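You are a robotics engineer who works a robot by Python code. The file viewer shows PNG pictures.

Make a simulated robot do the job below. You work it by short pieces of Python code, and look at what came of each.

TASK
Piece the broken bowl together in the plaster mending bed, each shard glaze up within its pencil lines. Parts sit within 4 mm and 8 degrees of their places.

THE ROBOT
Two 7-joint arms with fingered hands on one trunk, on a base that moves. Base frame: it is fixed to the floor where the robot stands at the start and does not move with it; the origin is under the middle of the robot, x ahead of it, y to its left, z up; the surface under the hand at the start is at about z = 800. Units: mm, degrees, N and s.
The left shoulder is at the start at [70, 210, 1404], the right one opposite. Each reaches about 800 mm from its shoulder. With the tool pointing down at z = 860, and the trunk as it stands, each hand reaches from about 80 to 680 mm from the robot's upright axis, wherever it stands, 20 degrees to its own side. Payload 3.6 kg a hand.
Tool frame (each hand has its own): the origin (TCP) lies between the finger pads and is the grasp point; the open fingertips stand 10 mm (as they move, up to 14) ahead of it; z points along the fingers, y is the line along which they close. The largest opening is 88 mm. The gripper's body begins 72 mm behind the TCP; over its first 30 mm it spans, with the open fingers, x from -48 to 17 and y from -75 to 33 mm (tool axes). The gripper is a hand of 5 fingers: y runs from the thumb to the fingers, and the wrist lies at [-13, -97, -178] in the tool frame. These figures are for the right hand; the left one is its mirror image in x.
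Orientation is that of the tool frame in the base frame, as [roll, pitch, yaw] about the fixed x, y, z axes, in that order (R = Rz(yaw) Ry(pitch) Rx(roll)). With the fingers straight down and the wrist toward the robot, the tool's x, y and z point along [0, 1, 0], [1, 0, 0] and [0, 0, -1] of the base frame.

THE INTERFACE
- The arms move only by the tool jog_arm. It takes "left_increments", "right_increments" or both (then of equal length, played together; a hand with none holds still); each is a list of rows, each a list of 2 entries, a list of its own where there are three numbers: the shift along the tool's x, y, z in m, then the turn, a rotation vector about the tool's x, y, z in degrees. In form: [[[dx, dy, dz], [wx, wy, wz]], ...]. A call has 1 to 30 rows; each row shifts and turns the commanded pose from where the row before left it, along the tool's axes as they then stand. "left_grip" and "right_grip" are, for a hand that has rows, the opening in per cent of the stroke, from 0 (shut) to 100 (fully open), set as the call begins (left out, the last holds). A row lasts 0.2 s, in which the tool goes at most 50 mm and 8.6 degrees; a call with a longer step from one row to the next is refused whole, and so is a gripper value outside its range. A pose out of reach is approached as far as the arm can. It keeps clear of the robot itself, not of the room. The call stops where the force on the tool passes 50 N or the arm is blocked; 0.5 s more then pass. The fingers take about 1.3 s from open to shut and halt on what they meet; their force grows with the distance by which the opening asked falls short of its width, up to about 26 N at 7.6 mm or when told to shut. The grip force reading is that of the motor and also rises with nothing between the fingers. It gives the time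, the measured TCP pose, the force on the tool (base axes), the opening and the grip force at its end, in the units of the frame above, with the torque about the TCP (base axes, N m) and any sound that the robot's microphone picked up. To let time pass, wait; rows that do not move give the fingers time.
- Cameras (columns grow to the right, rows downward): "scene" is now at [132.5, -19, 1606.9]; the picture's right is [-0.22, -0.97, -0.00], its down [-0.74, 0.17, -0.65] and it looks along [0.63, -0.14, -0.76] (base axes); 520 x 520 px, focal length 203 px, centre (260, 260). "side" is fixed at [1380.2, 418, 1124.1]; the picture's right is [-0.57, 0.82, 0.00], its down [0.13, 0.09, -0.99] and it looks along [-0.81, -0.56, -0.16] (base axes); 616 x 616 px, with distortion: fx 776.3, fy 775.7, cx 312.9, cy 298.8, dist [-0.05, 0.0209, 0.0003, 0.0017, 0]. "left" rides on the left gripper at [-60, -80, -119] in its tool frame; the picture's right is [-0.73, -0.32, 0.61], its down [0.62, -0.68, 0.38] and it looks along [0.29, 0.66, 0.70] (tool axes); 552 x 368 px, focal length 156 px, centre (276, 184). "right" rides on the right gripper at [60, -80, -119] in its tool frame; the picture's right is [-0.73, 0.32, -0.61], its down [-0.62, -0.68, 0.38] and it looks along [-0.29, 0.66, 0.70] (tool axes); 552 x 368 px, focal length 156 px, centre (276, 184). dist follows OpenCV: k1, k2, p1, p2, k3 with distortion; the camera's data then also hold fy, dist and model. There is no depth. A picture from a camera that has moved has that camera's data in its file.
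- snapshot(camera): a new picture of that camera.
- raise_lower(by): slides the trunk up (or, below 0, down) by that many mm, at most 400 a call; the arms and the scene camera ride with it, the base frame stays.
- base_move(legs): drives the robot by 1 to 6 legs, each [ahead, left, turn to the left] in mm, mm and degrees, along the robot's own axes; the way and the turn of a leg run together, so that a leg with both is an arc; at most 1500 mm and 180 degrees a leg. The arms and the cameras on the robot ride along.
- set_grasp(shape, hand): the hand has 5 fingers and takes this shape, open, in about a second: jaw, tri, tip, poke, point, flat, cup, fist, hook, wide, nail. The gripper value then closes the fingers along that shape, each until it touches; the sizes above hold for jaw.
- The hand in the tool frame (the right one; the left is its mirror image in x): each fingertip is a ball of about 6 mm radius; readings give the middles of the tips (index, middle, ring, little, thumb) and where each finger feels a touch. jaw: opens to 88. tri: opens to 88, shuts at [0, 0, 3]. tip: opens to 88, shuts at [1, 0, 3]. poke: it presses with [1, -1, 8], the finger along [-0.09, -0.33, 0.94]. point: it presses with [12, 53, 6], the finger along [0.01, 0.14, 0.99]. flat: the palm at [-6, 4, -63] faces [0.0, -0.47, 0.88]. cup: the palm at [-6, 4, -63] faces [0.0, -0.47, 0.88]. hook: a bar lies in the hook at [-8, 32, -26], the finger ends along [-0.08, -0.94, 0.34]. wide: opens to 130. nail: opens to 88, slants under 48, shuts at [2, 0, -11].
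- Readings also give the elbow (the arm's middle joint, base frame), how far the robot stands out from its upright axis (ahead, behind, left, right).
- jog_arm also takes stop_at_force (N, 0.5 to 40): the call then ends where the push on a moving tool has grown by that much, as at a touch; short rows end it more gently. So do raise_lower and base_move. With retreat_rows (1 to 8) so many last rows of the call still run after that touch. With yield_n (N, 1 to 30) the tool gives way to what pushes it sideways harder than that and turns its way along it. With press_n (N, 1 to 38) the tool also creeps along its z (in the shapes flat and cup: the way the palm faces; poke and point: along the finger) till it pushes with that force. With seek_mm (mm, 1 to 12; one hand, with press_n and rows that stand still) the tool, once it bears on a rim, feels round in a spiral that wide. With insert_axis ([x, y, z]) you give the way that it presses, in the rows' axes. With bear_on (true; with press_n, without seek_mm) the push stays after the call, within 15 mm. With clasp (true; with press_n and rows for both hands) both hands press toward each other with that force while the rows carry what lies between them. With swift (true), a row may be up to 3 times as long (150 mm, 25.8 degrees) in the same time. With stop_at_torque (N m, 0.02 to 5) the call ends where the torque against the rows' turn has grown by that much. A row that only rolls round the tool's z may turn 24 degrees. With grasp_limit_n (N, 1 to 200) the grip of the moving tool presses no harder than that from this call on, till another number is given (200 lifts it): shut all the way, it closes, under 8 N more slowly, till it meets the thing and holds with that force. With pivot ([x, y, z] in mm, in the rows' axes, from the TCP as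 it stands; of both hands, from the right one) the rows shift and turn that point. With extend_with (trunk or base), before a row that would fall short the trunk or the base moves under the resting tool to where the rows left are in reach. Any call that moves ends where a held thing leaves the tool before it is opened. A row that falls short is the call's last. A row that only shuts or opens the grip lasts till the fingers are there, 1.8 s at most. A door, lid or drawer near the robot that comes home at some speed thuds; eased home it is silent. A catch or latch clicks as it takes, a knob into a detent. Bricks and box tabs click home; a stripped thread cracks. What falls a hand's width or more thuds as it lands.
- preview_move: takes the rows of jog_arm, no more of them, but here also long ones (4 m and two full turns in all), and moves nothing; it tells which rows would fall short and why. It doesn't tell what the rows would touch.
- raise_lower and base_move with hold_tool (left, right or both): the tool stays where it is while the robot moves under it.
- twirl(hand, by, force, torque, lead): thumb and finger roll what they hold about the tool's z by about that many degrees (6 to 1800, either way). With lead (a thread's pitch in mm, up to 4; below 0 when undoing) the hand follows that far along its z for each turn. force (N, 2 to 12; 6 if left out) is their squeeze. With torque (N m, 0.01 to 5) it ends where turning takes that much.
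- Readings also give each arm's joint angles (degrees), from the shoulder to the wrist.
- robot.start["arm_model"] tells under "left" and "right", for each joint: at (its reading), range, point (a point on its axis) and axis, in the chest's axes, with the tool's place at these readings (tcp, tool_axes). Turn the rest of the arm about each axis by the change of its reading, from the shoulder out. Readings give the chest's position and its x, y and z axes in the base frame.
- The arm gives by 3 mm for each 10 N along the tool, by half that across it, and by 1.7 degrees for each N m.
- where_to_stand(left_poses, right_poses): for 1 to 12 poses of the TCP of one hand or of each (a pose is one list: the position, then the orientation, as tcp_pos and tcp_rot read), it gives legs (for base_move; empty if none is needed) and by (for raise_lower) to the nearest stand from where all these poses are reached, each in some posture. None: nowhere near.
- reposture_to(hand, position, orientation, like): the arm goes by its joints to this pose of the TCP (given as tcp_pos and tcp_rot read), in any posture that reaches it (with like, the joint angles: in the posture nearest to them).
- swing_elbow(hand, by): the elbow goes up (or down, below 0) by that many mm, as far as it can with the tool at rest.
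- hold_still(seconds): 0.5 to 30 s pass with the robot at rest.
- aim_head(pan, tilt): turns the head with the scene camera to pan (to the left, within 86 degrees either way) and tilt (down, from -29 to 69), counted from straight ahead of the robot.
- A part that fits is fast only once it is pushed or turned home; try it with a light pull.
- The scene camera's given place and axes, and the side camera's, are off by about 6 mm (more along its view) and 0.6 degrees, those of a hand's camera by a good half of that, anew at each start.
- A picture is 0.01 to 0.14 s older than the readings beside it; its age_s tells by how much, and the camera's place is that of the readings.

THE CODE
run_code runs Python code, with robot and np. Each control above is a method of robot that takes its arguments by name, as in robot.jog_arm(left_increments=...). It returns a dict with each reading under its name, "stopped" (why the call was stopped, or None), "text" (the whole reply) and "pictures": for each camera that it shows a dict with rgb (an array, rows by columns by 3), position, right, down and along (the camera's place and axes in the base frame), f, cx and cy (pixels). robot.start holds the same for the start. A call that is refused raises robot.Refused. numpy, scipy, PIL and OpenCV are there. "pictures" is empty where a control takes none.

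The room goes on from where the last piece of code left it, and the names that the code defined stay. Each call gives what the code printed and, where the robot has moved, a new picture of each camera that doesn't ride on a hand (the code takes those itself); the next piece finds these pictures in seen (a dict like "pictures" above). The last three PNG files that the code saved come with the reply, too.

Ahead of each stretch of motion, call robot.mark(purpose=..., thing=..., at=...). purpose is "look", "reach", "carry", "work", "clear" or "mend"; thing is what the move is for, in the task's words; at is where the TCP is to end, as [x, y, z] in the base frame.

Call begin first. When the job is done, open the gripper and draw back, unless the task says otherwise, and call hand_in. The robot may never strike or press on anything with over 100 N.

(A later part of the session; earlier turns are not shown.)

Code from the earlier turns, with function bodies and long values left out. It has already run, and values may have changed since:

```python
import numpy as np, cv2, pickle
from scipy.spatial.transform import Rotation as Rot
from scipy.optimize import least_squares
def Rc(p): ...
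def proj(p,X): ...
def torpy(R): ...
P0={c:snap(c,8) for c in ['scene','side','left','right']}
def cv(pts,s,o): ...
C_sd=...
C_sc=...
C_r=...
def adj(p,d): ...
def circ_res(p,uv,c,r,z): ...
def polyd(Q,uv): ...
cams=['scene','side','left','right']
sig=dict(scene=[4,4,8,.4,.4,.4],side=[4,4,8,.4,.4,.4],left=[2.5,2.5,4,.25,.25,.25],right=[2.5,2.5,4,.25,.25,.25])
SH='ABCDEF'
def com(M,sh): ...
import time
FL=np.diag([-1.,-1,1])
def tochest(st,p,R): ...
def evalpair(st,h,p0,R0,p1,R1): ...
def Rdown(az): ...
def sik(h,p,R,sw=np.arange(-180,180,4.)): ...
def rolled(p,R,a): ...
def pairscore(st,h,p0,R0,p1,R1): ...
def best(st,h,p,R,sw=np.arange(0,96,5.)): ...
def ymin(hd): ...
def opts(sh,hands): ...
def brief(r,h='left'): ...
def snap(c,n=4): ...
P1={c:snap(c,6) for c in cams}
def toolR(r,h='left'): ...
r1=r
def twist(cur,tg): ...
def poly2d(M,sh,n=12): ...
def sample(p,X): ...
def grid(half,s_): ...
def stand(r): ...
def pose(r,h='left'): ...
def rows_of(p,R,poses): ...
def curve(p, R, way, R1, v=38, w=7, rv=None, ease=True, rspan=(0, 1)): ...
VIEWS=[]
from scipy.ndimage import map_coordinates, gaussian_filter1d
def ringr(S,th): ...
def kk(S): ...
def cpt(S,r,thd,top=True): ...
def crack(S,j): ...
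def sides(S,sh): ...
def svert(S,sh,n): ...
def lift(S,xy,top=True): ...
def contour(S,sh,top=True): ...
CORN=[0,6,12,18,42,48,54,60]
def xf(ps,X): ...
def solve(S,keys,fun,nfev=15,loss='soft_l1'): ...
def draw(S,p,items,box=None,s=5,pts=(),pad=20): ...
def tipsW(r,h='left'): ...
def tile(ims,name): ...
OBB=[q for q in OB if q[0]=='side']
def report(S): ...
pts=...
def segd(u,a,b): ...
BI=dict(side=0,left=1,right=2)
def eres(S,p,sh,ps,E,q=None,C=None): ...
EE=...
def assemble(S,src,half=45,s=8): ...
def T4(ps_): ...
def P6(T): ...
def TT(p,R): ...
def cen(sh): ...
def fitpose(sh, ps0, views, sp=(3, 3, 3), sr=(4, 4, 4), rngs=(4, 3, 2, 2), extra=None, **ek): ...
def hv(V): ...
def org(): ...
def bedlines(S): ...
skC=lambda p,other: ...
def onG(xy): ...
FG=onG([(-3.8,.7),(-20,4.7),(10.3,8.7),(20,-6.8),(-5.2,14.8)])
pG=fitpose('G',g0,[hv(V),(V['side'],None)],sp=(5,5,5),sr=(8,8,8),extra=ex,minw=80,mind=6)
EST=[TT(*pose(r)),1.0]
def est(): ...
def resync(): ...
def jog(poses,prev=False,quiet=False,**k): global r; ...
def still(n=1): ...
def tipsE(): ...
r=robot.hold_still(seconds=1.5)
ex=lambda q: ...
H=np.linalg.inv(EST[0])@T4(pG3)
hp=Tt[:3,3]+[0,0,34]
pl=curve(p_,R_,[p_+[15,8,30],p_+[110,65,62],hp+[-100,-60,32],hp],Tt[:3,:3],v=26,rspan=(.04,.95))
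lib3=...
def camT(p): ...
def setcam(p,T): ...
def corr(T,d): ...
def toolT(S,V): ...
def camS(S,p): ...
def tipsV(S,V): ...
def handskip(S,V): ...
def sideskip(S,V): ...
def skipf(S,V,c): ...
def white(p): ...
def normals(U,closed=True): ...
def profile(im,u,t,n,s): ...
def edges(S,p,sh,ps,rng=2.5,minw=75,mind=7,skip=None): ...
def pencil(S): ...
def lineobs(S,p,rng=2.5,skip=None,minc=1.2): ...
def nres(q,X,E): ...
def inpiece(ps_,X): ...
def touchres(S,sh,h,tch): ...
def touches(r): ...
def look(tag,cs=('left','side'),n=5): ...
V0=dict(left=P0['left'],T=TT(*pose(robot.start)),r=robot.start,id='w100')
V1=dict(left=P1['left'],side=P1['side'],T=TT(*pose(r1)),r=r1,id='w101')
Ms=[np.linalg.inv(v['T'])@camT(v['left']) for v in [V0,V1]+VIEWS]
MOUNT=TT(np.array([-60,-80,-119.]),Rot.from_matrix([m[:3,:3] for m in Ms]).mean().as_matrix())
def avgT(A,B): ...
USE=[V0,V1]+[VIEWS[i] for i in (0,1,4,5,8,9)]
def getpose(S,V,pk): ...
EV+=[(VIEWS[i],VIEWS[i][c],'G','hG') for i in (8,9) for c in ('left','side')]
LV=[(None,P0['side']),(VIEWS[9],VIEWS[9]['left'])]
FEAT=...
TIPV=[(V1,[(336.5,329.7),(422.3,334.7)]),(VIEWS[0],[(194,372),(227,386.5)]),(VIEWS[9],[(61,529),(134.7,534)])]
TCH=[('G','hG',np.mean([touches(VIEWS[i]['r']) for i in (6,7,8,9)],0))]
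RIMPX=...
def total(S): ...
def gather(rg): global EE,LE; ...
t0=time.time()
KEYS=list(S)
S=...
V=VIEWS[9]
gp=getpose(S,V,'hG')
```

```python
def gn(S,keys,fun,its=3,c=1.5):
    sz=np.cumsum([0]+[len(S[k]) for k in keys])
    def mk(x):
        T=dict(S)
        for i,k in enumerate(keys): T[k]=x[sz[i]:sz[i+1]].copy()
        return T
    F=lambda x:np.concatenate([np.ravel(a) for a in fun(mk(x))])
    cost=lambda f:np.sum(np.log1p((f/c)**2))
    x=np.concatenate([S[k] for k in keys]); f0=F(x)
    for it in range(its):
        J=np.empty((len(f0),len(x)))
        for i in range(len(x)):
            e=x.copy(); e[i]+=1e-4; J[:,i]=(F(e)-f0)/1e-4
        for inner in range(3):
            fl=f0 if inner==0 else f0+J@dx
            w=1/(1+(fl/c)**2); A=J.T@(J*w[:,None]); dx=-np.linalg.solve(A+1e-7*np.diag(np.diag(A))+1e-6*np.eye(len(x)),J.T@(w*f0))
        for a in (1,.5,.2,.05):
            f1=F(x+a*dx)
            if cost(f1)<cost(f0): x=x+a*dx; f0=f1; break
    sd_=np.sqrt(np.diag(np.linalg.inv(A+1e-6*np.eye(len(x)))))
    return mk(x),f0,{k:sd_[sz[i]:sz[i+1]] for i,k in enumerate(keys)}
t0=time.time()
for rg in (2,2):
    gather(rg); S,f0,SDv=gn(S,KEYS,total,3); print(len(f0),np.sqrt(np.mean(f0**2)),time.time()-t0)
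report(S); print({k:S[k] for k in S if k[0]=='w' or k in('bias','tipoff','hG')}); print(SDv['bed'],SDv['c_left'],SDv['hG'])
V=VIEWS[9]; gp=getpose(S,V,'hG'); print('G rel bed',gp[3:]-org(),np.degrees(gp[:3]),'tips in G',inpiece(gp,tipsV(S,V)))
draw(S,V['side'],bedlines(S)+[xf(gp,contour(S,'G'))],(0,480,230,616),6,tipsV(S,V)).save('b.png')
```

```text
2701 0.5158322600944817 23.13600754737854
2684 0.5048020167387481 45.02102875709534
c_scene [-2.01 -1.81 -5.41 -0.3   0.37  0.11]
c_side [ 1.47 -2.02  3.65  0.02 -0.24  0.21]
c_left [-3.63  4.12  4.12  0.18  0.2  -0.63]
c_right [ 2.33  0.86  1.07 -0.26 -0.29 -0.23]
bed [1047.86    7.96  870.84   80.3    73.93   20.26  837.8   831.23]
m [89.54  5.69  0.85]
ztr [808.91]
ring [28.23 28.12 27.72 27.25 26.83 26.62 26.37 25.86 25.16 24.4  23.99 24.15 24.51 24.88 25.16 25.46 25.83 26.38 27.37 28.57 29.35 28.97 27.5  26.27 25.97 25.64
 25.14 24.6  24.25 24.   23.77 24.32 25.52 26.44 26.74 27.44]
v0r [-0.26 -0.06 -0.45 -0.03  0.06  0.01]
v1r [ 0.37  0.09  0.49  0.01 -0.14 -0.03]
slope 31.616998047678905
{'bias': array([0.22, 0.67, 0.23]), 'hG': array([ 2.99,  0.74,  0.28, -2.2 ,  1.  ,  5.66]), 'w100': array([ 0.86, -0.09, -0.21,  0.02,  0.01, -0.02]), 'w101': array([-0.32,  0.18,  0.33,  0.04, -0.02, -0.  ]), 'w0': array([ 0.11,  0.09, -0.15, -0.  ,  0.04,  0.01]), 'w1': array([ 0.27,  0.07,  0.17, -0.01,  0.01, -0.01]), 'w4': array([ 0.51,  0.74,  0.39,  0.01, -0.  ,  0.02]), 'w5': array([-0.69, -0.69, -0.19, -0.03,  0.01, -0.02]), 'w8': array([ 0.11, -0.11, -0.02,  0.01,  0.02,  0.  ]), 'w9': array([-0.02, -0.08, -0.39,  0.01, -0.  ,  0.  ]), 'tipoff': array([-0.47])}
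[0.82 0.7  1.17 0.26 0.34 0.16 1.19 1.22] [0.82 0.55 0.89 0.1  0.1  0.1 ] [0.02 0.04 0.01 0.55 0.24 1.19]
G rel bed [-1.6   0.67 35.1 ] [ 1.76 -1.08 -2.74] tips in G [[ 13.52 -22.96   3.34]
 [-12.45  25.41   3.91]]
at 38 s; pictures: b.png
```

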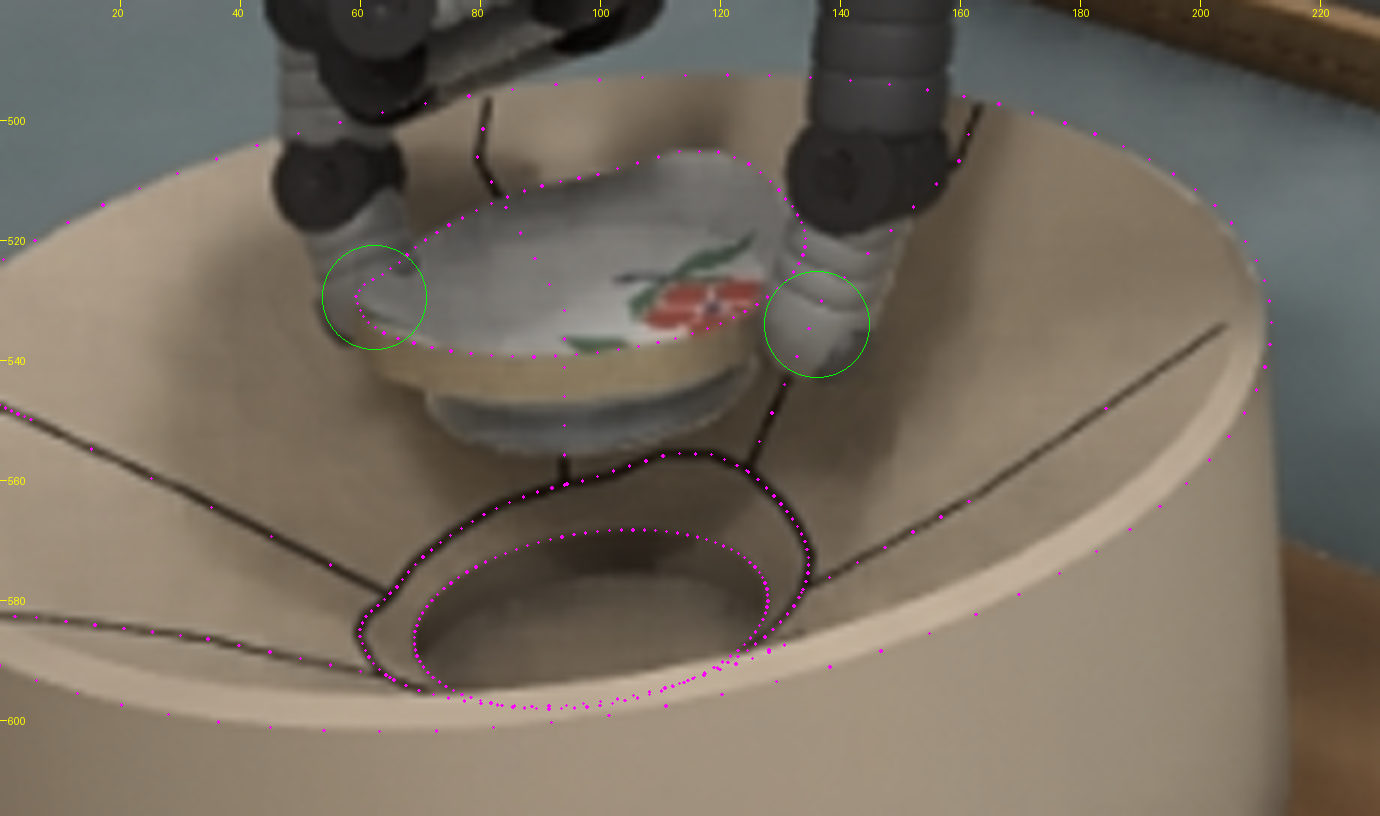

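```python
EST[0]=toolT(S,V); EST[1]=.15
H=T4(S['hG']); Tt=TT(org(),np.eye(3))@np.linalg.inv(H); pt,Rt=Tt[:3,3],Tt[:3,:3]
robot.mark(purpose='carry',thing='foot shard',at=(pt+[0,0,7]).tolist())
pl=curve(*est(),[pt+[0,0,11]],Rt,v=6,ease=False,rspan=(0,.8))+[(pt+[0,0,z],Rt) for z in (9.5,8.3,7.3,6.5)]
jog(pl,stop_at_force=2.5)
V=look('setG')
gp=P6(EST[0]@H); print(gp[3:]-org())
draw(S,V['left'],bedlines(S)+[xf(gp,contour(S,'G'))],(230,130,380,300),5,tipsV(S,V)).save('a.png')
draw(S,V['side'],[xf(gp,contour(S,'G'))],(20,520,180,616),8,tipsV(S,V)).save('b.png')
```

```text
t 40.2 stop stopped in row 9 (left hand): the force on the tool changed by as much as was asked; the commanded pose now lies on the row's line, as far along as the tool got pos [1050.0, 9.7, 852.5] rot [-179.7, -10.6, 27.8] F [-0.7, -0.1, 0.7] T [0.04, -0.01, 0.01] w 41.9 ff 7.8
  q [-50.8, 3.4, 53.0, 97.5, 11.6, -41.0, 35.4] tips [-0.3, 27.6, 2.5] [-0.7, -27.3, 2.1] base [651.0, 432.9, -139.0] chest [648.4, 432.1, 1357.4] {'left_touch': [[0.5, 24.7, 2.9], None, None, None, [0.4, -23.2, 2.8]]}
  err [1.62 0.36 2.23] [-0.07  0.21  0.1 ] rows 9 meanF None
[1.6  0.36 8.73]
at 40 s; pictures: scene, side, a.png, b.png
```

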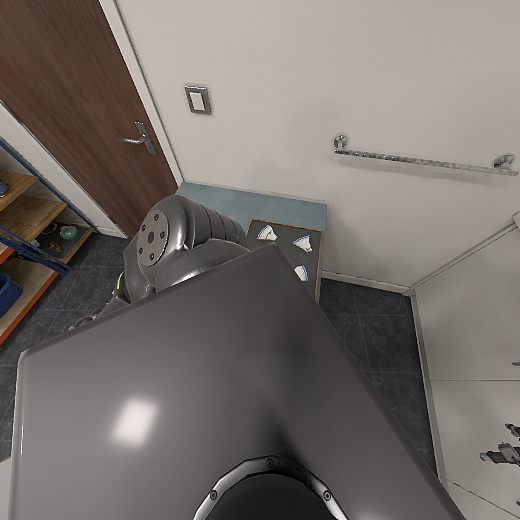

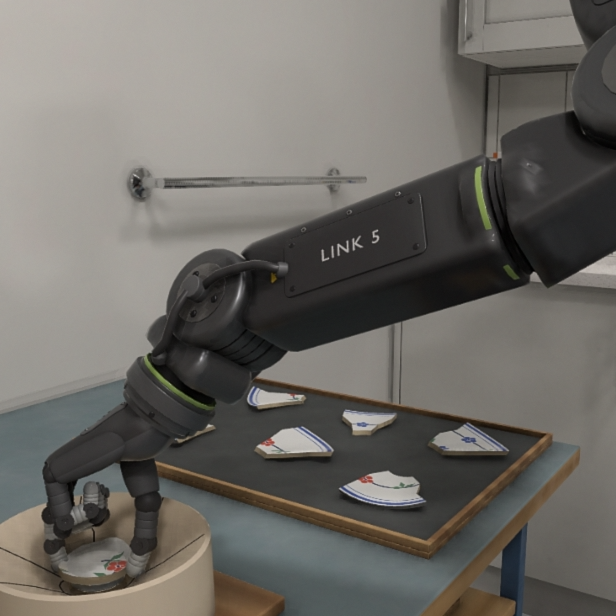

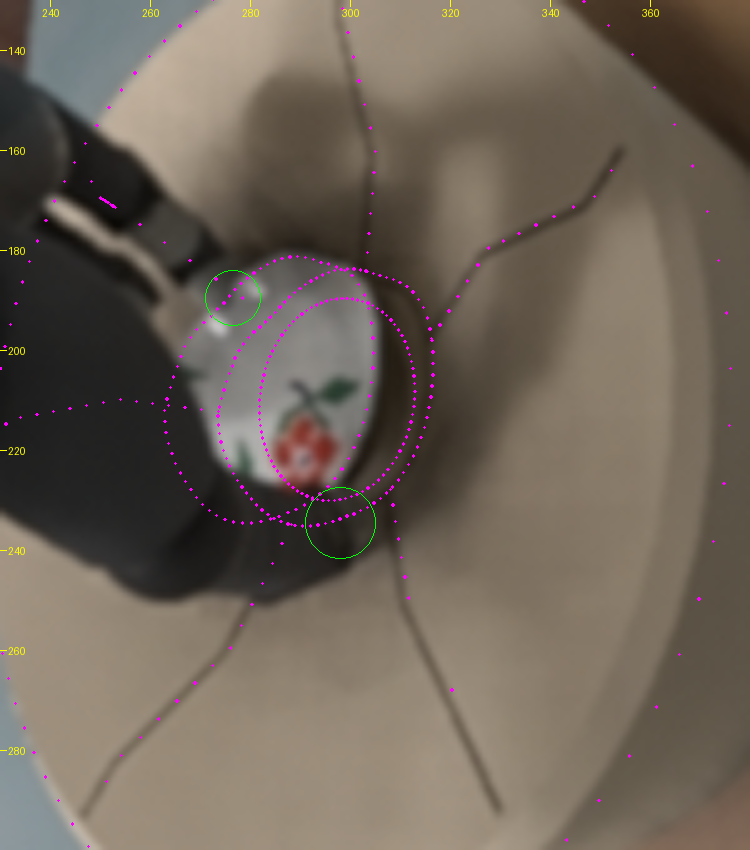

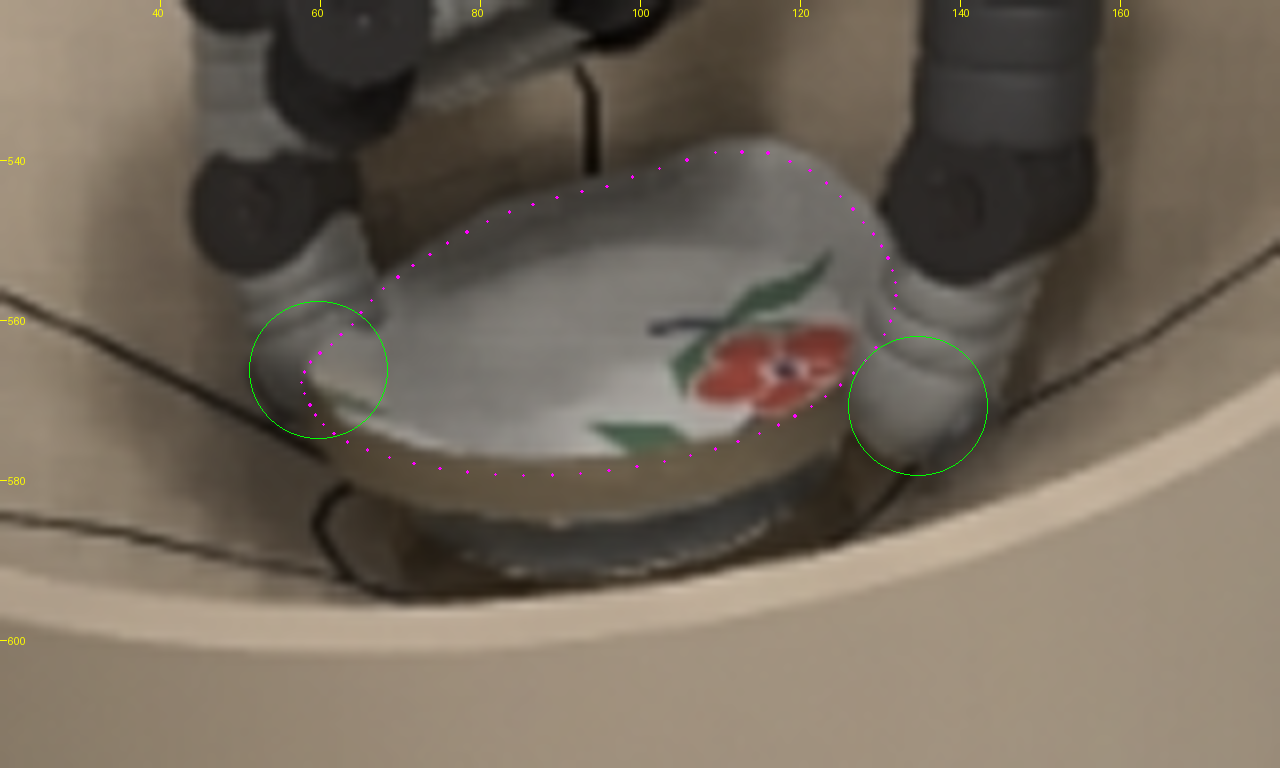

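```python
p_,R_=est()
robot.mark(purpose='clear',thing='foot shard',at=(p_+[0,0,2]).tolist())
jog([(p_+[0,0,z],R_) for z in (0,.5,1.2,2)],left_grip=58)
V=look('relG')
gp=np.r_[0,0,0,org()]
draw(S,V['left'],[xf(gp,contour(S,'G'))],(240,160,350,270),7,tipsV(S,V)).save('a.png')
draw(S,V['side'],[xf(gp,contour(S,'G'))],(20,520,180,616),8,tipsV(S,V)).save('b.png')
```

```text
t 42.6 stop None pos [1049.3, 8.9, 855.5] rot [-179.8, -10.6, 27.8] F [0.3, -1.8, 4.0] T [0.04, -0.02, 0.03] w 52.9 ff 0.0
  q [-51.0, 3.4, 53.1, 97.9, 11.7, -41.3, 35.4] tips [-0.2, 33.4, 2.7] [1.1, -31.6, 2.5] base [651.0, 432.9, -139.0] chest [648.2, 432.3, 1357.5] {'left_touch': [[-2.2, 35.7, 9.4], None, None, None, [-1.7, -34.8, 10.0]]}
  err [-0.7 -0.8  1. ] [-0.09 -0.05 -0.02] rows 4 meanF None
at 43 s; pictures: scene, side, a.png, b.png
```

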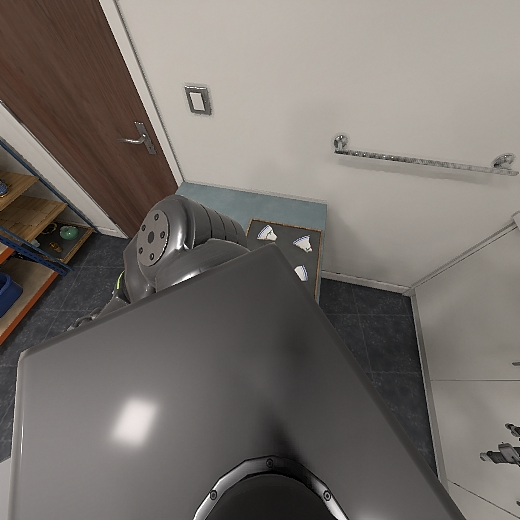

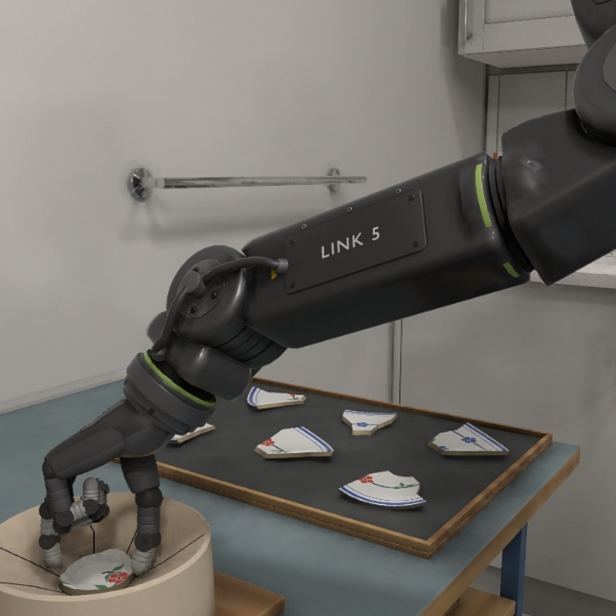

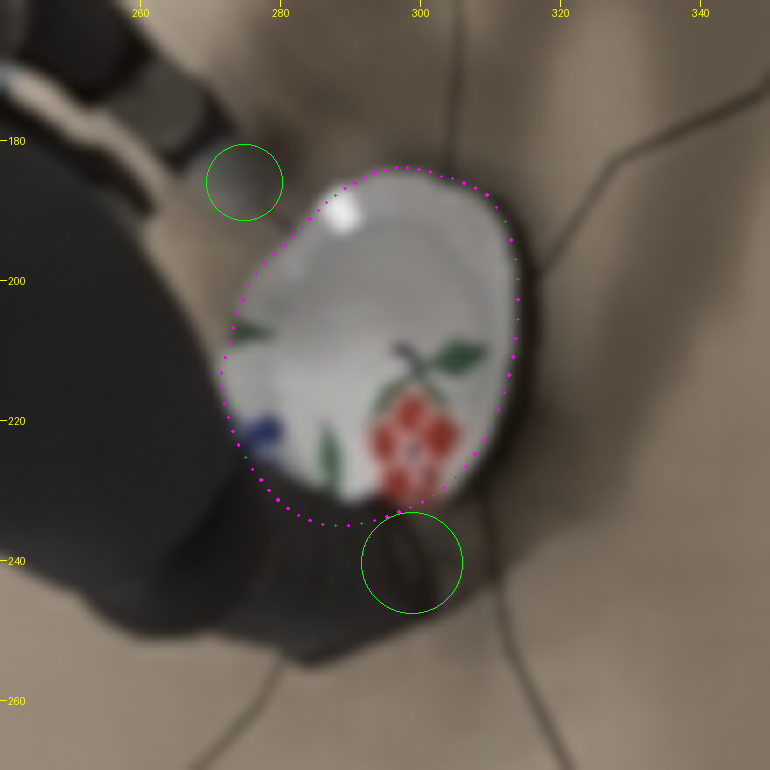

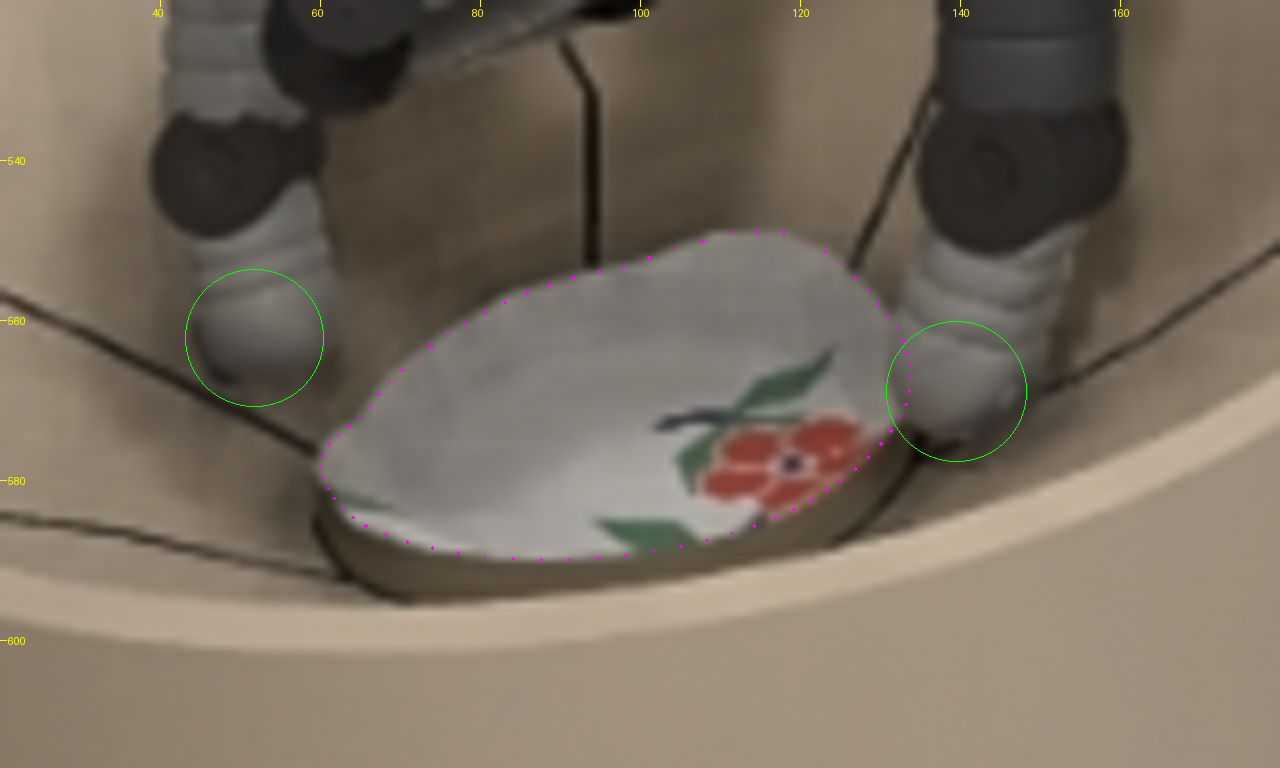

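```python
pickle.dump(S,open('S.pkl','wb'))
def gframe(sh,mode,lean,dth=0):
    c=cen(sh); th=np.degrees(np.arctan2(c[1],c[0]))+dth; a=np.arctan(kk(S)); u=np.array([np.cos(np.radians(th)),np.sin(np.radians(th)),0]); z=np.array([0,0,1.])
    sd_=u*np.cos(a)+z*np.sin(a); n=-u*np.sin(a)+z*np.cos(a)
    pin=cpt(S,ringr(S,th)+S['m'][2]/2,th,False); pout=cpt(S,S['m'][0],th,True); Lg=(pout-pin)@sd_
    m=pin+sd_*(Lg/2+1)+n*7.0      # middle between the tips when they stand on the tray
    R=np.c_[np.cross(sd_,-n),sd_,-n]@(FL if mode=='F' else np.eye(3))@Rot.from_euler('y',lean,degrees=True).as_matrix()
    return TT(m-R@np.array([-.3,-.4,2.]),R),Lg,th%360
st=stand(r); st=(648,431,-139,1359)
for sh in SH:
    o=[]
    for mode in 'TF':
        for lean in (-15,0,15,30):
            Tg,Lg,th=gframe(sh,mode,lean); a=T4(S['p'+sh])@Tg; b_=TT(org(),np.eye(3))@Tg
            o.append('%s%d:%d/%d'%(mode,lean,best(st,'left',a[:3,3],a[:3,:3],np.arange(0,106,5.))[0],best(st,'left',b_[:3,3],b_[:3,:3],np.arange(0,106,5.))[0]))
    print(sh,'L %.1f th %.1f'%(Lg,th),' '.join(o))
print(S['th'].reshape(6,4),S['rk'].reshape(6,2))
```

```text
A L 77.4 th 158.0 T-15:-6/-94 T0:-3/-84 T15:-2/-79 T30:-4/-79 F-15:21/12 F0:17/9 F15:13/5 F30:10/3
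B L 78.8 th 271.8 T-15:16/19 T0:31/14 T15:41/13 T30:34/13 F-15:8/8 F0:-1/8 F15:-5/9 F30:-10/7
C L 79.3 th 97.7 T-15:16/-32 T0:9/-56 T15:5/-79 T30:-82/-105 F-15:-111/11 F0:-73/12 F15:6/12 F30:22/10
D L 75.8 th 33.5 T-15:43/6 T0:44/-1 T15:40/-12 T30:39/-19 F-15:-8/7 F0:-4/11 F15:-4/15 F30:-8/10
E L 74.2 th 213.3 T-15:51/-76 T0:51/-5 T15:46/11 T30:40/17 F-15:-5/12 F0:-3/8 F15:-5/6 F30:-12/2
F L 76.5 th 332.3 T-15:17/14 T0:12/16 T15:4/14 T30:-89/11 F-15:-131/8 F0:-94/10 F15:-65/11 F30:1/14
[[188.71 193.39 186.24 190.55]
 [236.76 233.01 240.81 235.44]
 [304.31 309.1  309.48 301.93]
 [358.03 353.45 357.39 362.77]
 [429.98 434.29 426.4  428.31]
 [486.53 483.95 494.31 491.77]] [[ 48.96  68.9 ]
 [ 47.01  68.21]
 [ 63.31  67.43]
 [ 48.37  70.08]
 [ 47.12  67.43]
 [ 45.22 141.18]]
at 43 s; pictures: none, as the robot has not moved
```

```python
total0=total
def total(S):
    o=total0(S); rk=S['rk'].reshape(6,2); o+=[(rk[:,0]-47.3)/1.2,(rk[:,1]-68.2)/1.]
    for fn in EXTRA2: o+=fn(S)
    return o
th=S['th'].reshape(6,4).copy(); rk=S['rk'].reshape(6,2).copy(); th[2,1]=306.8; rk[2]=[47,68]; th[5,2:]=[490.6,491.8]; rk[5,1]=68; S['th']=th.ravel(); S['rk']=rk.ravel()
Vr=VIEWS[11]; Vr['T']=avgT(Vr['T'],Vr['Tc']); S[Vr['id']]=np.zeros(6); S['bG']=np.r_[0,0,0,org()]; Vr['held']=('G','bG')
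EV+=[(Vr,Vr['left'],'G','bG'),(Vr,Vr['side'],'G','bG')]; LV+=[(Vr,Vr['left'])]
FEAT+=[(Vr,'left','bG',[0,1,2,3,4],cv([(392,345),(487,351),(325,422),(278,333),(414,450)],7,(240,160))),(Vr,'side','bG',[0,1,2,3,4],cv([(654,427),(836,347),(590,520),(410,514),(793,463)],8,(20,520)))]
EXTRA2=[lambda S:[[(S['bG'][5]-S['bed'][6])/.3],S['bG'][:2]/.01]]
KEYS=list(S); t0=time.time()
for rg in (2.5,2):
    gather(rg); S,f0,SDv=gn(S,KEYS,total,2); print(len(f0),np.sqrt(np.mean(f0**2)),time.time()-t0)
report(S); print(S['th'].reshape(6,4),S['rk'].reshape(6,2),S['bias']); print('G seated',S['bG'][3:]-org(),np.degrees(S['bG'][:3]))
pickle.dump(S,open('S.pkl','wb'))
EST[0]=toolT(S,Vr); EST[1]=.3
sh='F'; Tg,Lg,thg=gframe(sh,'T',-8); Tp=T4(S['p'+sh])@Tg; print(Lg,Tp[:3,3],torpy(Tp[:3,:3]))
p_,R_=est(); hp=Tp[:3,3]+[0,0,22]
pl=curve(p_,R_,[p_+[-3,0,25],p_+[-70,-25,50],hp+[110,50,45],hp],Tp[:3,:3],v=40,rspan=(.05,.95)); print(len(pl),jog(pl,True))
```

```text
2916 0.5756576006367126 19.21246862411499
2903 0.5166094326808873 38.09548211097717
c_scene [-1.98 -1.84 -6.   -0.31  0.37  0.12]
c_side [ 1.84 -2.26  2.89  0.03 -0.22  0.18]
c_left [-3.73  4.17  4.06  0.17  0.2  -0.61]
c_right [ 2.54  0.95  1.   -0.28 -0.29 -0.22]
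bed [1048.19    8.07  870.97   80.33   73.86   20.3   837.86  831.29]
m [89.51  5.74  0.8 ]
ztr [808.83]
ring [28.24 28.12 27.72 27.26 26.83 26.65 26.41 25.9  25.19 24.43 24.01 24.16 24.55 24.97 25.24 25.52 25.88 26.43 27.41 28.6  29.36 28.96 27.45 26.27 25.98 25.66
 25.15 24.62 24.28 24.03 23.78 24.3  25.53 26.43 26.71 27.43]
v0r [-0.26 -0.06 -0.54 -0.03  0.06  0.01]
v1r [ 0.39  0.1   0.58  0.01 -0.14 -0.03]
slope 31.723907634621014
[[188.52 193.38 186.19 190.57]
 [236.69 232.98 240.82 235.45]
 [305.21 307.59 309.56 302.04]
 [357.99 353.59 357.12 362.88]
 [430.15 434.35 426.45 428.5 ]
 [486.36 484.1  489.16 491.76]] [[48.69 68.88]
 [47.08 68.1 ]
 [47.43 67.67]
 [47.58 68.53]
 [47.16 67.88]
 [46.25 68.23]] [0.21 0.65 0.23]
G seated [ 0.07 -0.03  0.01] [-0.03  0.02  0.31]
76.62301959027131 [ 559.37 -209.48  817.77] [179.8    8.3   41.48]
18 every row is in reach
left fingertips at the last pose, as now bent (base frame): [[582.0, -233.0, 837.0], [569.0, -196.0, 887.0], [578.0, -185.0, 890.0], [585.0, -178.0, 892.0], [540.0, -184.0, 836.0]]
at 43 s; pictures: scene, side
```

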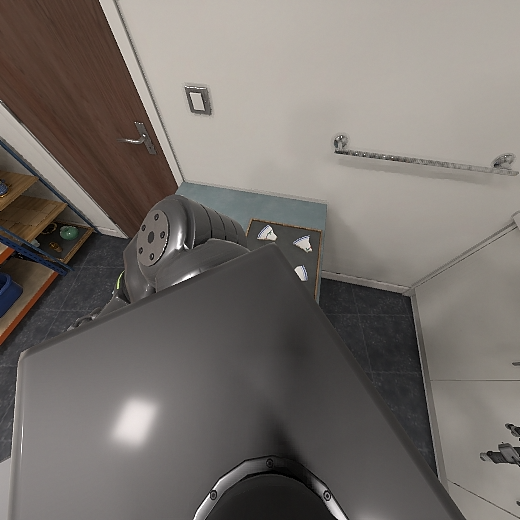

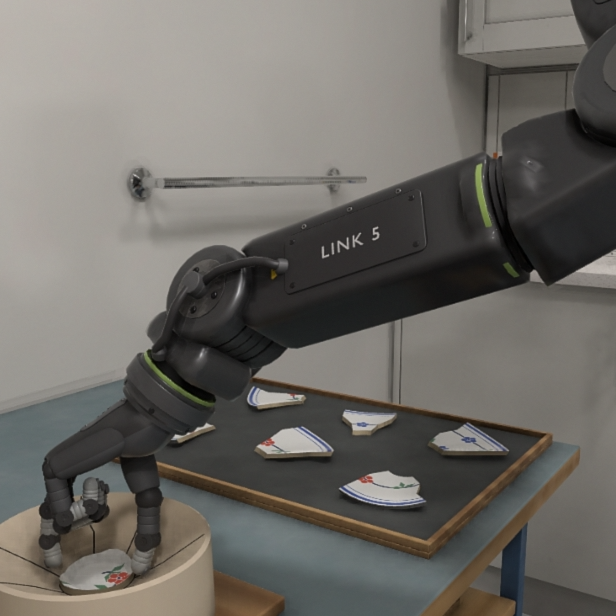

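```python
def look(tag,cs=('left','side'),n=5):
    V={c:snap(c,n) for c in cs}; V['r']={k:v for k,v in r.items() if k!='pictures'}; V['tag']=tag; V['id']='w%d'%len(VIEWS)
    V['Tc']=camT(V['left'])@np.linalg.inv(MOUNT); g=EST[1]/(EST[1]+1)
    e=V['Tc'][:3,3]-EST[0][:3,3]; w=Rot.from_matrix(V['Tc'][:3,:3]@EST[0][:3,:3].T).as_rotvec(degrees=True)
    EST[0]=corr(EST[0],g*np.r_[e,w]); EST[1]*=(1-g); V['T']=EST[0].copy()
    pickle.dump(V,open('v%03d.pkl'%len(VIEWS),'wb')); V['left']['V']=V; VIEWS.append(V); return V
def pairfit(V,sh,ps0,sp=(2,2,1),sr=(2,2,2),st_=.7,rngs=(3,2,2),cs=('left','side'),bedl=False,tch=None,occl=(),flat=False,**ek):
    # fits a piece's world pose and this view's tool pose together
    c=cen(sh); T0=T4(ps0); cw=xf(ps0,c[None])[0]; C=contour(S,sh); d=np.zeros(12); S2=dict(S); PX=np.vstack(pencil(S))
    def mk(d):
        R=Rot.from_rotvec(np.radians(d[3:6])).as_matrix(); S2[V['id']]=d[6:]; return P6(TT(cw+d[:3]-R@cw,R)@T0)
    def polyskip(p,items,m):
        pgs=[proj(camS(S2,p),X).astype(np.float32) for X in items]; return lambda u:any(cv2.pointPolygonTest(pg,(float(u[0]),float(u[1])),True)>-m for pg in pgs)
    for rg in rngs:
        q=mk(d); Es=[]
        for cc in cs:
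            s1=skipf(S2,V,cc); Es.append(edges(S2,V[cc],sh,q,rg,skip=s1,**ek))
        if bedl:
            s1=skipf(S2,V,'left'); s2=polyskip(V['left'],[xf(q,C),xf(q,contour(S,sh,False))]+[xf(S['b'+k],contour(S,k)) for k in occl],6)
            LEn=lineobs(S2,V['left'],rg,lambda i,u:s1(i,u) or s2(u))
            s3=polyskip(V['left'],[xf(q,C),xf(q,contour(S,sh,False))],4)
            OE=[edges(S2,V['left'],k,S['b'+k],rg,skip=lambda i,u:s1(i,u) or s3(u)) for k in occl]; OC=[xf(S['b'+k],contour(S,k)) for k in occl]
        def fn(d):
            q=mk(d); X=xf(q,C); o=[d/np.r_[sp,sr,[st_]*3,[.1]*3]]; cm={cc:camS(S2,V[cc]) for cc in set(cs)|{'left'}}
            for cc,E in zip(cs,Es): o.append((nres(cm[cc],X,E)+S['bias'][BI[cc]])/.7)
            if bedl:
                o.append(nres(cm['left'],PX,LEn)/.5)
                for Xo,E in zip(OC,OE): o.append((nres(cm['left'],Xo,E)+S['bias'][1]*.5)/1.)
            if tch is not None: o.append(touchres(S,sh,P6(np.linalg.inv(toolT(S2,V))@T4(q)),tch)/.5)
            if flat: B=X[:,2]-S['m'][1]*T4(q)[2,2]; o.append([(B[18:43].min()-S['ztr'][0])/.3,(B[60:].min()-S['ztr'][0])/.3])
            return np.concatenate(o)
        s_=least_squares(fn,d,loss='cauchy',f_scale=1.5); d=s_.x
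    q=mk(d); S[V['id']]=d[6:].copy()
    print('fit',sh,'shift',d[:3],'turn',d[3:6],'tool',d[6:],'n',[len(E) for E in Es],(len(LEn),[len(e) for e in OE]) if bedl else '','rms %.2f'%np.sqrt(np.mean(s_.fun**2)))
    return q
def adopt(V): EST[0]=toolT(S,V); EST[1]=.15
def show(V,items,name='a.png',pad=22,W=760):
    ims=[]
    for cc in ('left','side'):
        U=proj(camS(S,V[cc]),np.vstack([items[0],tipsV(S,V)])); Hh,Ww=V[cc]['rgb'].shape[:2]
        box=(max(int(U[:,0].min())-pad,0),max(int(U[:,1].min())-pad,0),min(int(U[:,0].max())+pad,Ww),min(int(U[:,1].max())+pad,Hh))
        p=dict(V[cc]); p['rgb']=p['rgb']*1.2
        ims.append(draw(S,p,items,box,min(W/(box[2]-box[0]),W/(box[3]-box[1])),tipsV(S,V)))
    tile(ims,name)
p_,R_=est()
robot.mark(purpose='clear',thing='foot shard',at=(p_+[-4,0,30]).tolist())
jog(curve(p_,R_,[p_+[-4,0,30]],R_,v=16))
p_,R_=est()
pl=curve(p_,R_,[p_+[-60,-22,22],hp+[110,50,45],hp],Tp[:3,:3],v=42,rspan=(0,.95))
robot.mark(purpose='reach',thing='wall shard',at=hp.tolist())
jog(pl,left_grip=100)
V=look('hoverF')
pF=pairfit(V,'F',S['pF'],sp=(.5,.5,.3),sr=(.5,.5,.5),flat=True); adopt(V)
show(V,[xf(pF,contour(S,'F'))])
```

```text
t 43.5 stop None pos [1044.4, 11.3, 884.7] rot [-179.8, -10.6, 27.8] F [-0.2, -0.2, 0.7] T [-0.02, 0.0, 0.0] w 47.4 ff 0.1
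  q [-54.0, 2.3, 54.4, 104.8, 13.5, -45.5, 35.7] tips [-0.3, 30.2, 2.7] [1.0, -30.0, 3.0] base [651.0, 433.0, -139.0] chest [648.4, 432.2, 1357.4] {}
  err [-0.54  2.85 -0.45] [-0.04 -0.01 -0.05] rows 2 meanF None
t 48.2 stop None pos [560.6, -211.2, 838.5] rot [179.8, 8.3, 41.5] F [-0.2, -0.6, -0.5] T [0.0, 0.03, -0.02] w 85.9 ff 0.0
  q [14.6, 7.7, 12.2, 68.0, -32.3, -70.2, 87.6] tips [0.2, 47.5, 1.9] [-0.2, -49.9, 1.0] base [651.0, 432.9, -139.0] chest [646.9, 431.0, 1358.3] {}
  err [ 1.23 -1.72 -1.27] [0.   0.   0.02] rows 17 meanF None
fit F shift [ 0.07  0.25 -0.04] turn [ 0.1   0.04 -0.06] tool [-0.08 -0.31  0.07 -0.   -0.    0.  ] n [30, 60]  rms 0.47
at 48 s; pictures: scene, side, a.png
```

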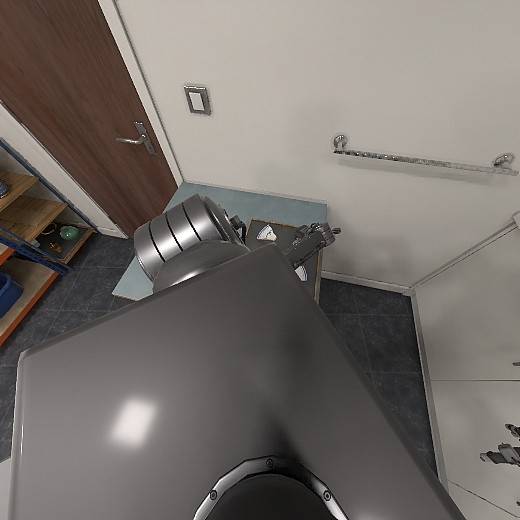

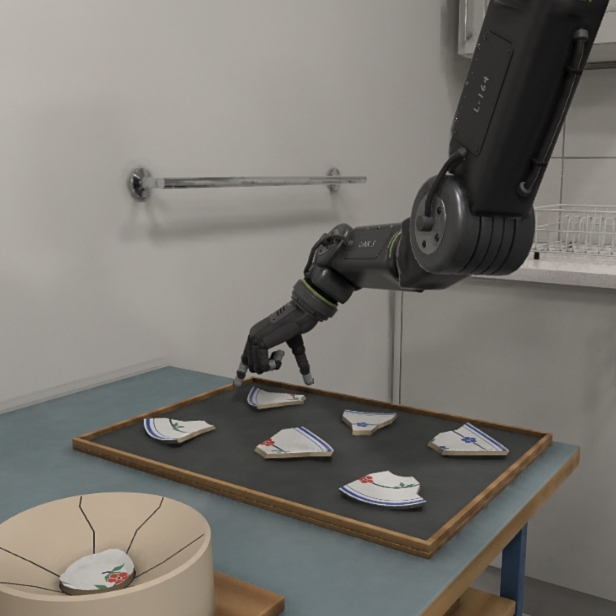

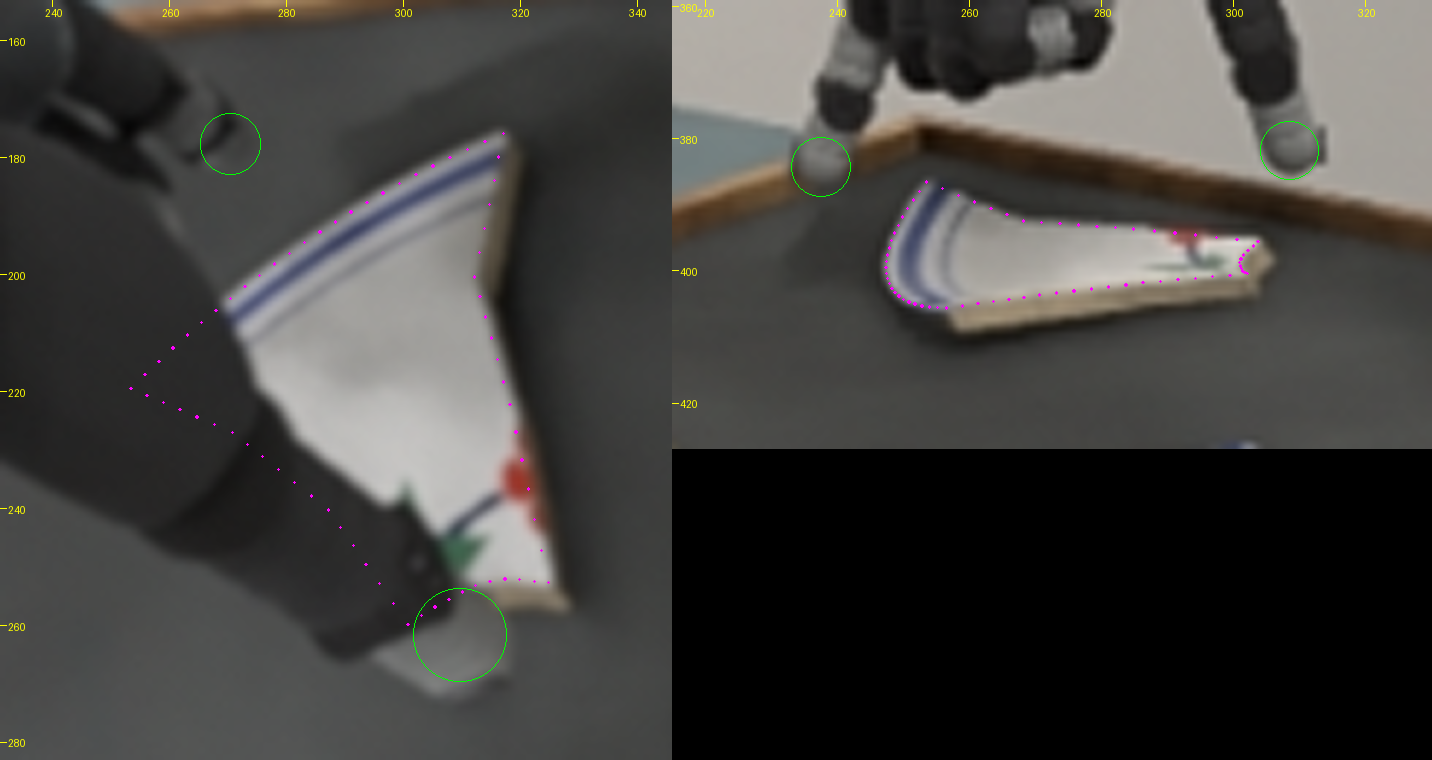

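```python
Tp=T4(pF)@Tg; pt,Rt=Tp[:3,3],Tp[:3,:3]
robot.mark(purpose='reach',thing='wall shard',at=pt.tolist())
pl=curve(*est(),[pt+[0,0,2.5]],Rt,v=6,ease=False,rspan=(0,.7))+[(pt+[0,0,z],Rt) for z in (1,0,-1,-2,-3,-4)]
jog(pl,stop_at_force=2.5)
V=look('atF')
pF2=pairfit(V,'F',pF,sp=(.3,.3,.2),sr=(.3,.3,.3),flat=True); adopt(V); print('tips z',tipsV(S,V)[:,2]-S['ztr'],'off',np.linalg.inv(Tp)@np.r_[est()[0],1])
show(V,[xf(pF2,contour(S,'F'))])
```

```text
t 50.5 stop None pos [558.4, -209.9, 814.7] rot [179.8, 8.3, 41.5] F [-0.5, 0.3, -0.7] T [-0.01, 0.02, 0.0] w 85.9 ff 0.0
  q [15.3, 7.5, 11.8, 62.4, -33.7, -66.2, 90.9] tips [0.2, 47.5, 1.9] [-0.2, -49.9, 1.0] base [651.0, 432.9, -139.0] chest [646.9, 431.0, 1358.3] {}
  err [-1.05 -0.67  0.96] [-0.1  -0.04  0.08] rows 10 meanF None
fit F shift [-0.05 -0.04 -0.04] turn [ 0.18 -0.13  0.02] tool [ 0.67  0.42  0.42 -0.01 -0.    0.  ] n [26, 46]  rms 0.69
tips z [4.04 4.74] off [ 1.07 -0.07  2.96  1.  ]
at 51 s; pictures: scene, side, a.png
```

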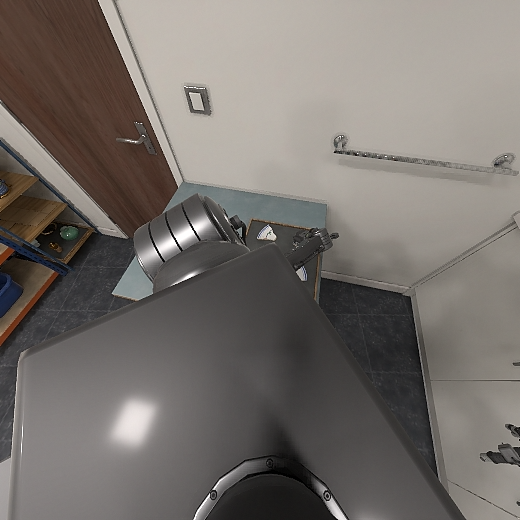

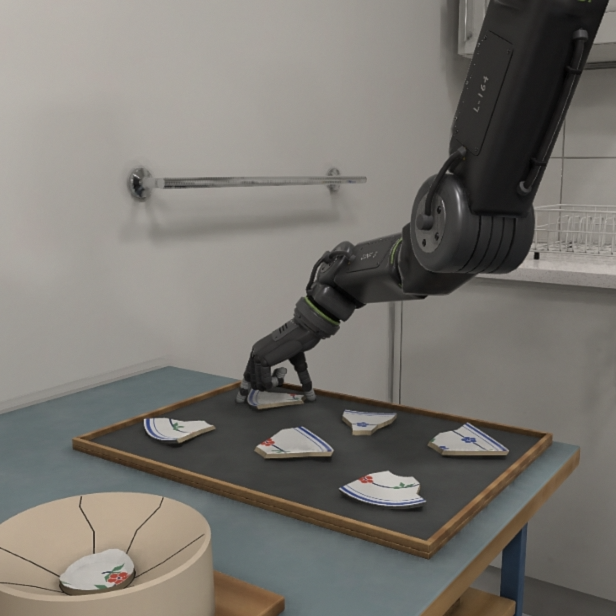

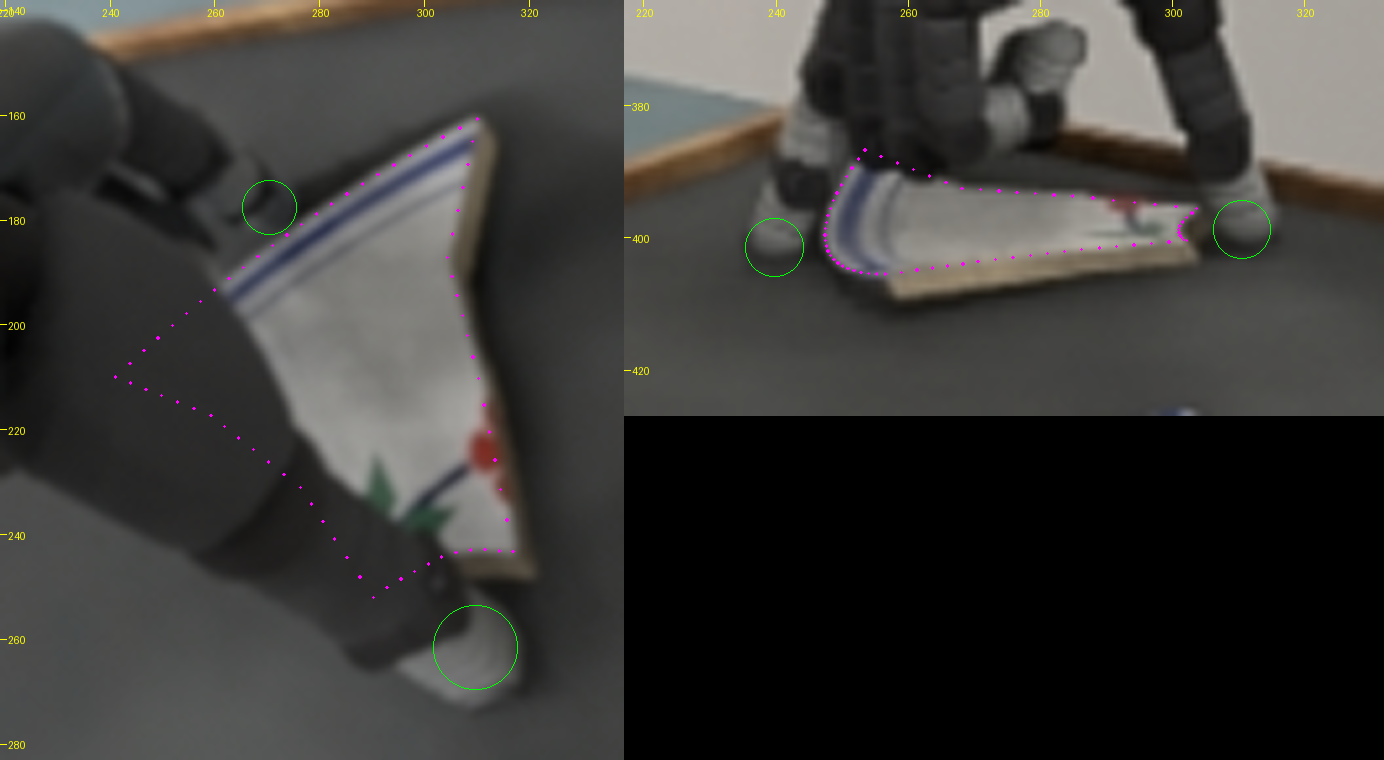

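```python
p_,R_=est(); lat=R_[:,0]*-.6
jog([(p_+lat+[0,0,-z],R_) for z in (1,2,3,4,5,6,7)],stop_at_force=2.5)
V=look('atF2')
pF2=pairfit(V,'F',pF,sp=(.3,.3,.2),sr=(.3,.3,.3),flat=True); adopt(V); print('tips z',tipsV(S,V)[:,2]-S['ztr'],'off',np.linalg.inv(Tp)@np.r_[est()[0],1])
show(V,[xf(pF2,contour(S,'F'))])
```

```text
t 51.9 stop stopped in row 4 (left hand): the force on the tool changed by as much as was asked; the commanded pose now lies on the row's line, as far along as the tool got pos [559.5, -207.6, 814.2] rot [179.8, 8.3, 41.5] F [-0.1, -0.7, 2.2] T [-0.01, 0.0, 0.02] w 85.2 ff 0.1
  q [15.6, 7.6, 11.8, 61.7, -33.8, -65.9, 91.1] tips [-0.3, 47.3, 1.3] [-0.8, -50.0, 1.4] base [651.0, 432.9, -139.0] chest [647.0, 431.3, 1358.3] {'left_touch': [[0.9, 47.3, 6.6], None, None, None, [0.5, -51.3, 6.9]]}
  err [0.07 1.55 6.46] [-0.05 -0.03  0.02] rows 7 meanF None
fit F shift [-0.01  0.1   0.01] turn [ 0.07 -0.08 -0.07] tool [ 0.   -0.73  0.05  0.   -0.    0.  ] n [26, 40]  rms 0.53
tips z [4.11 3.74] off [ 0.7  -0.24  3.66  1.  ]
at 52 s; pictures: scene, side, a.png
```

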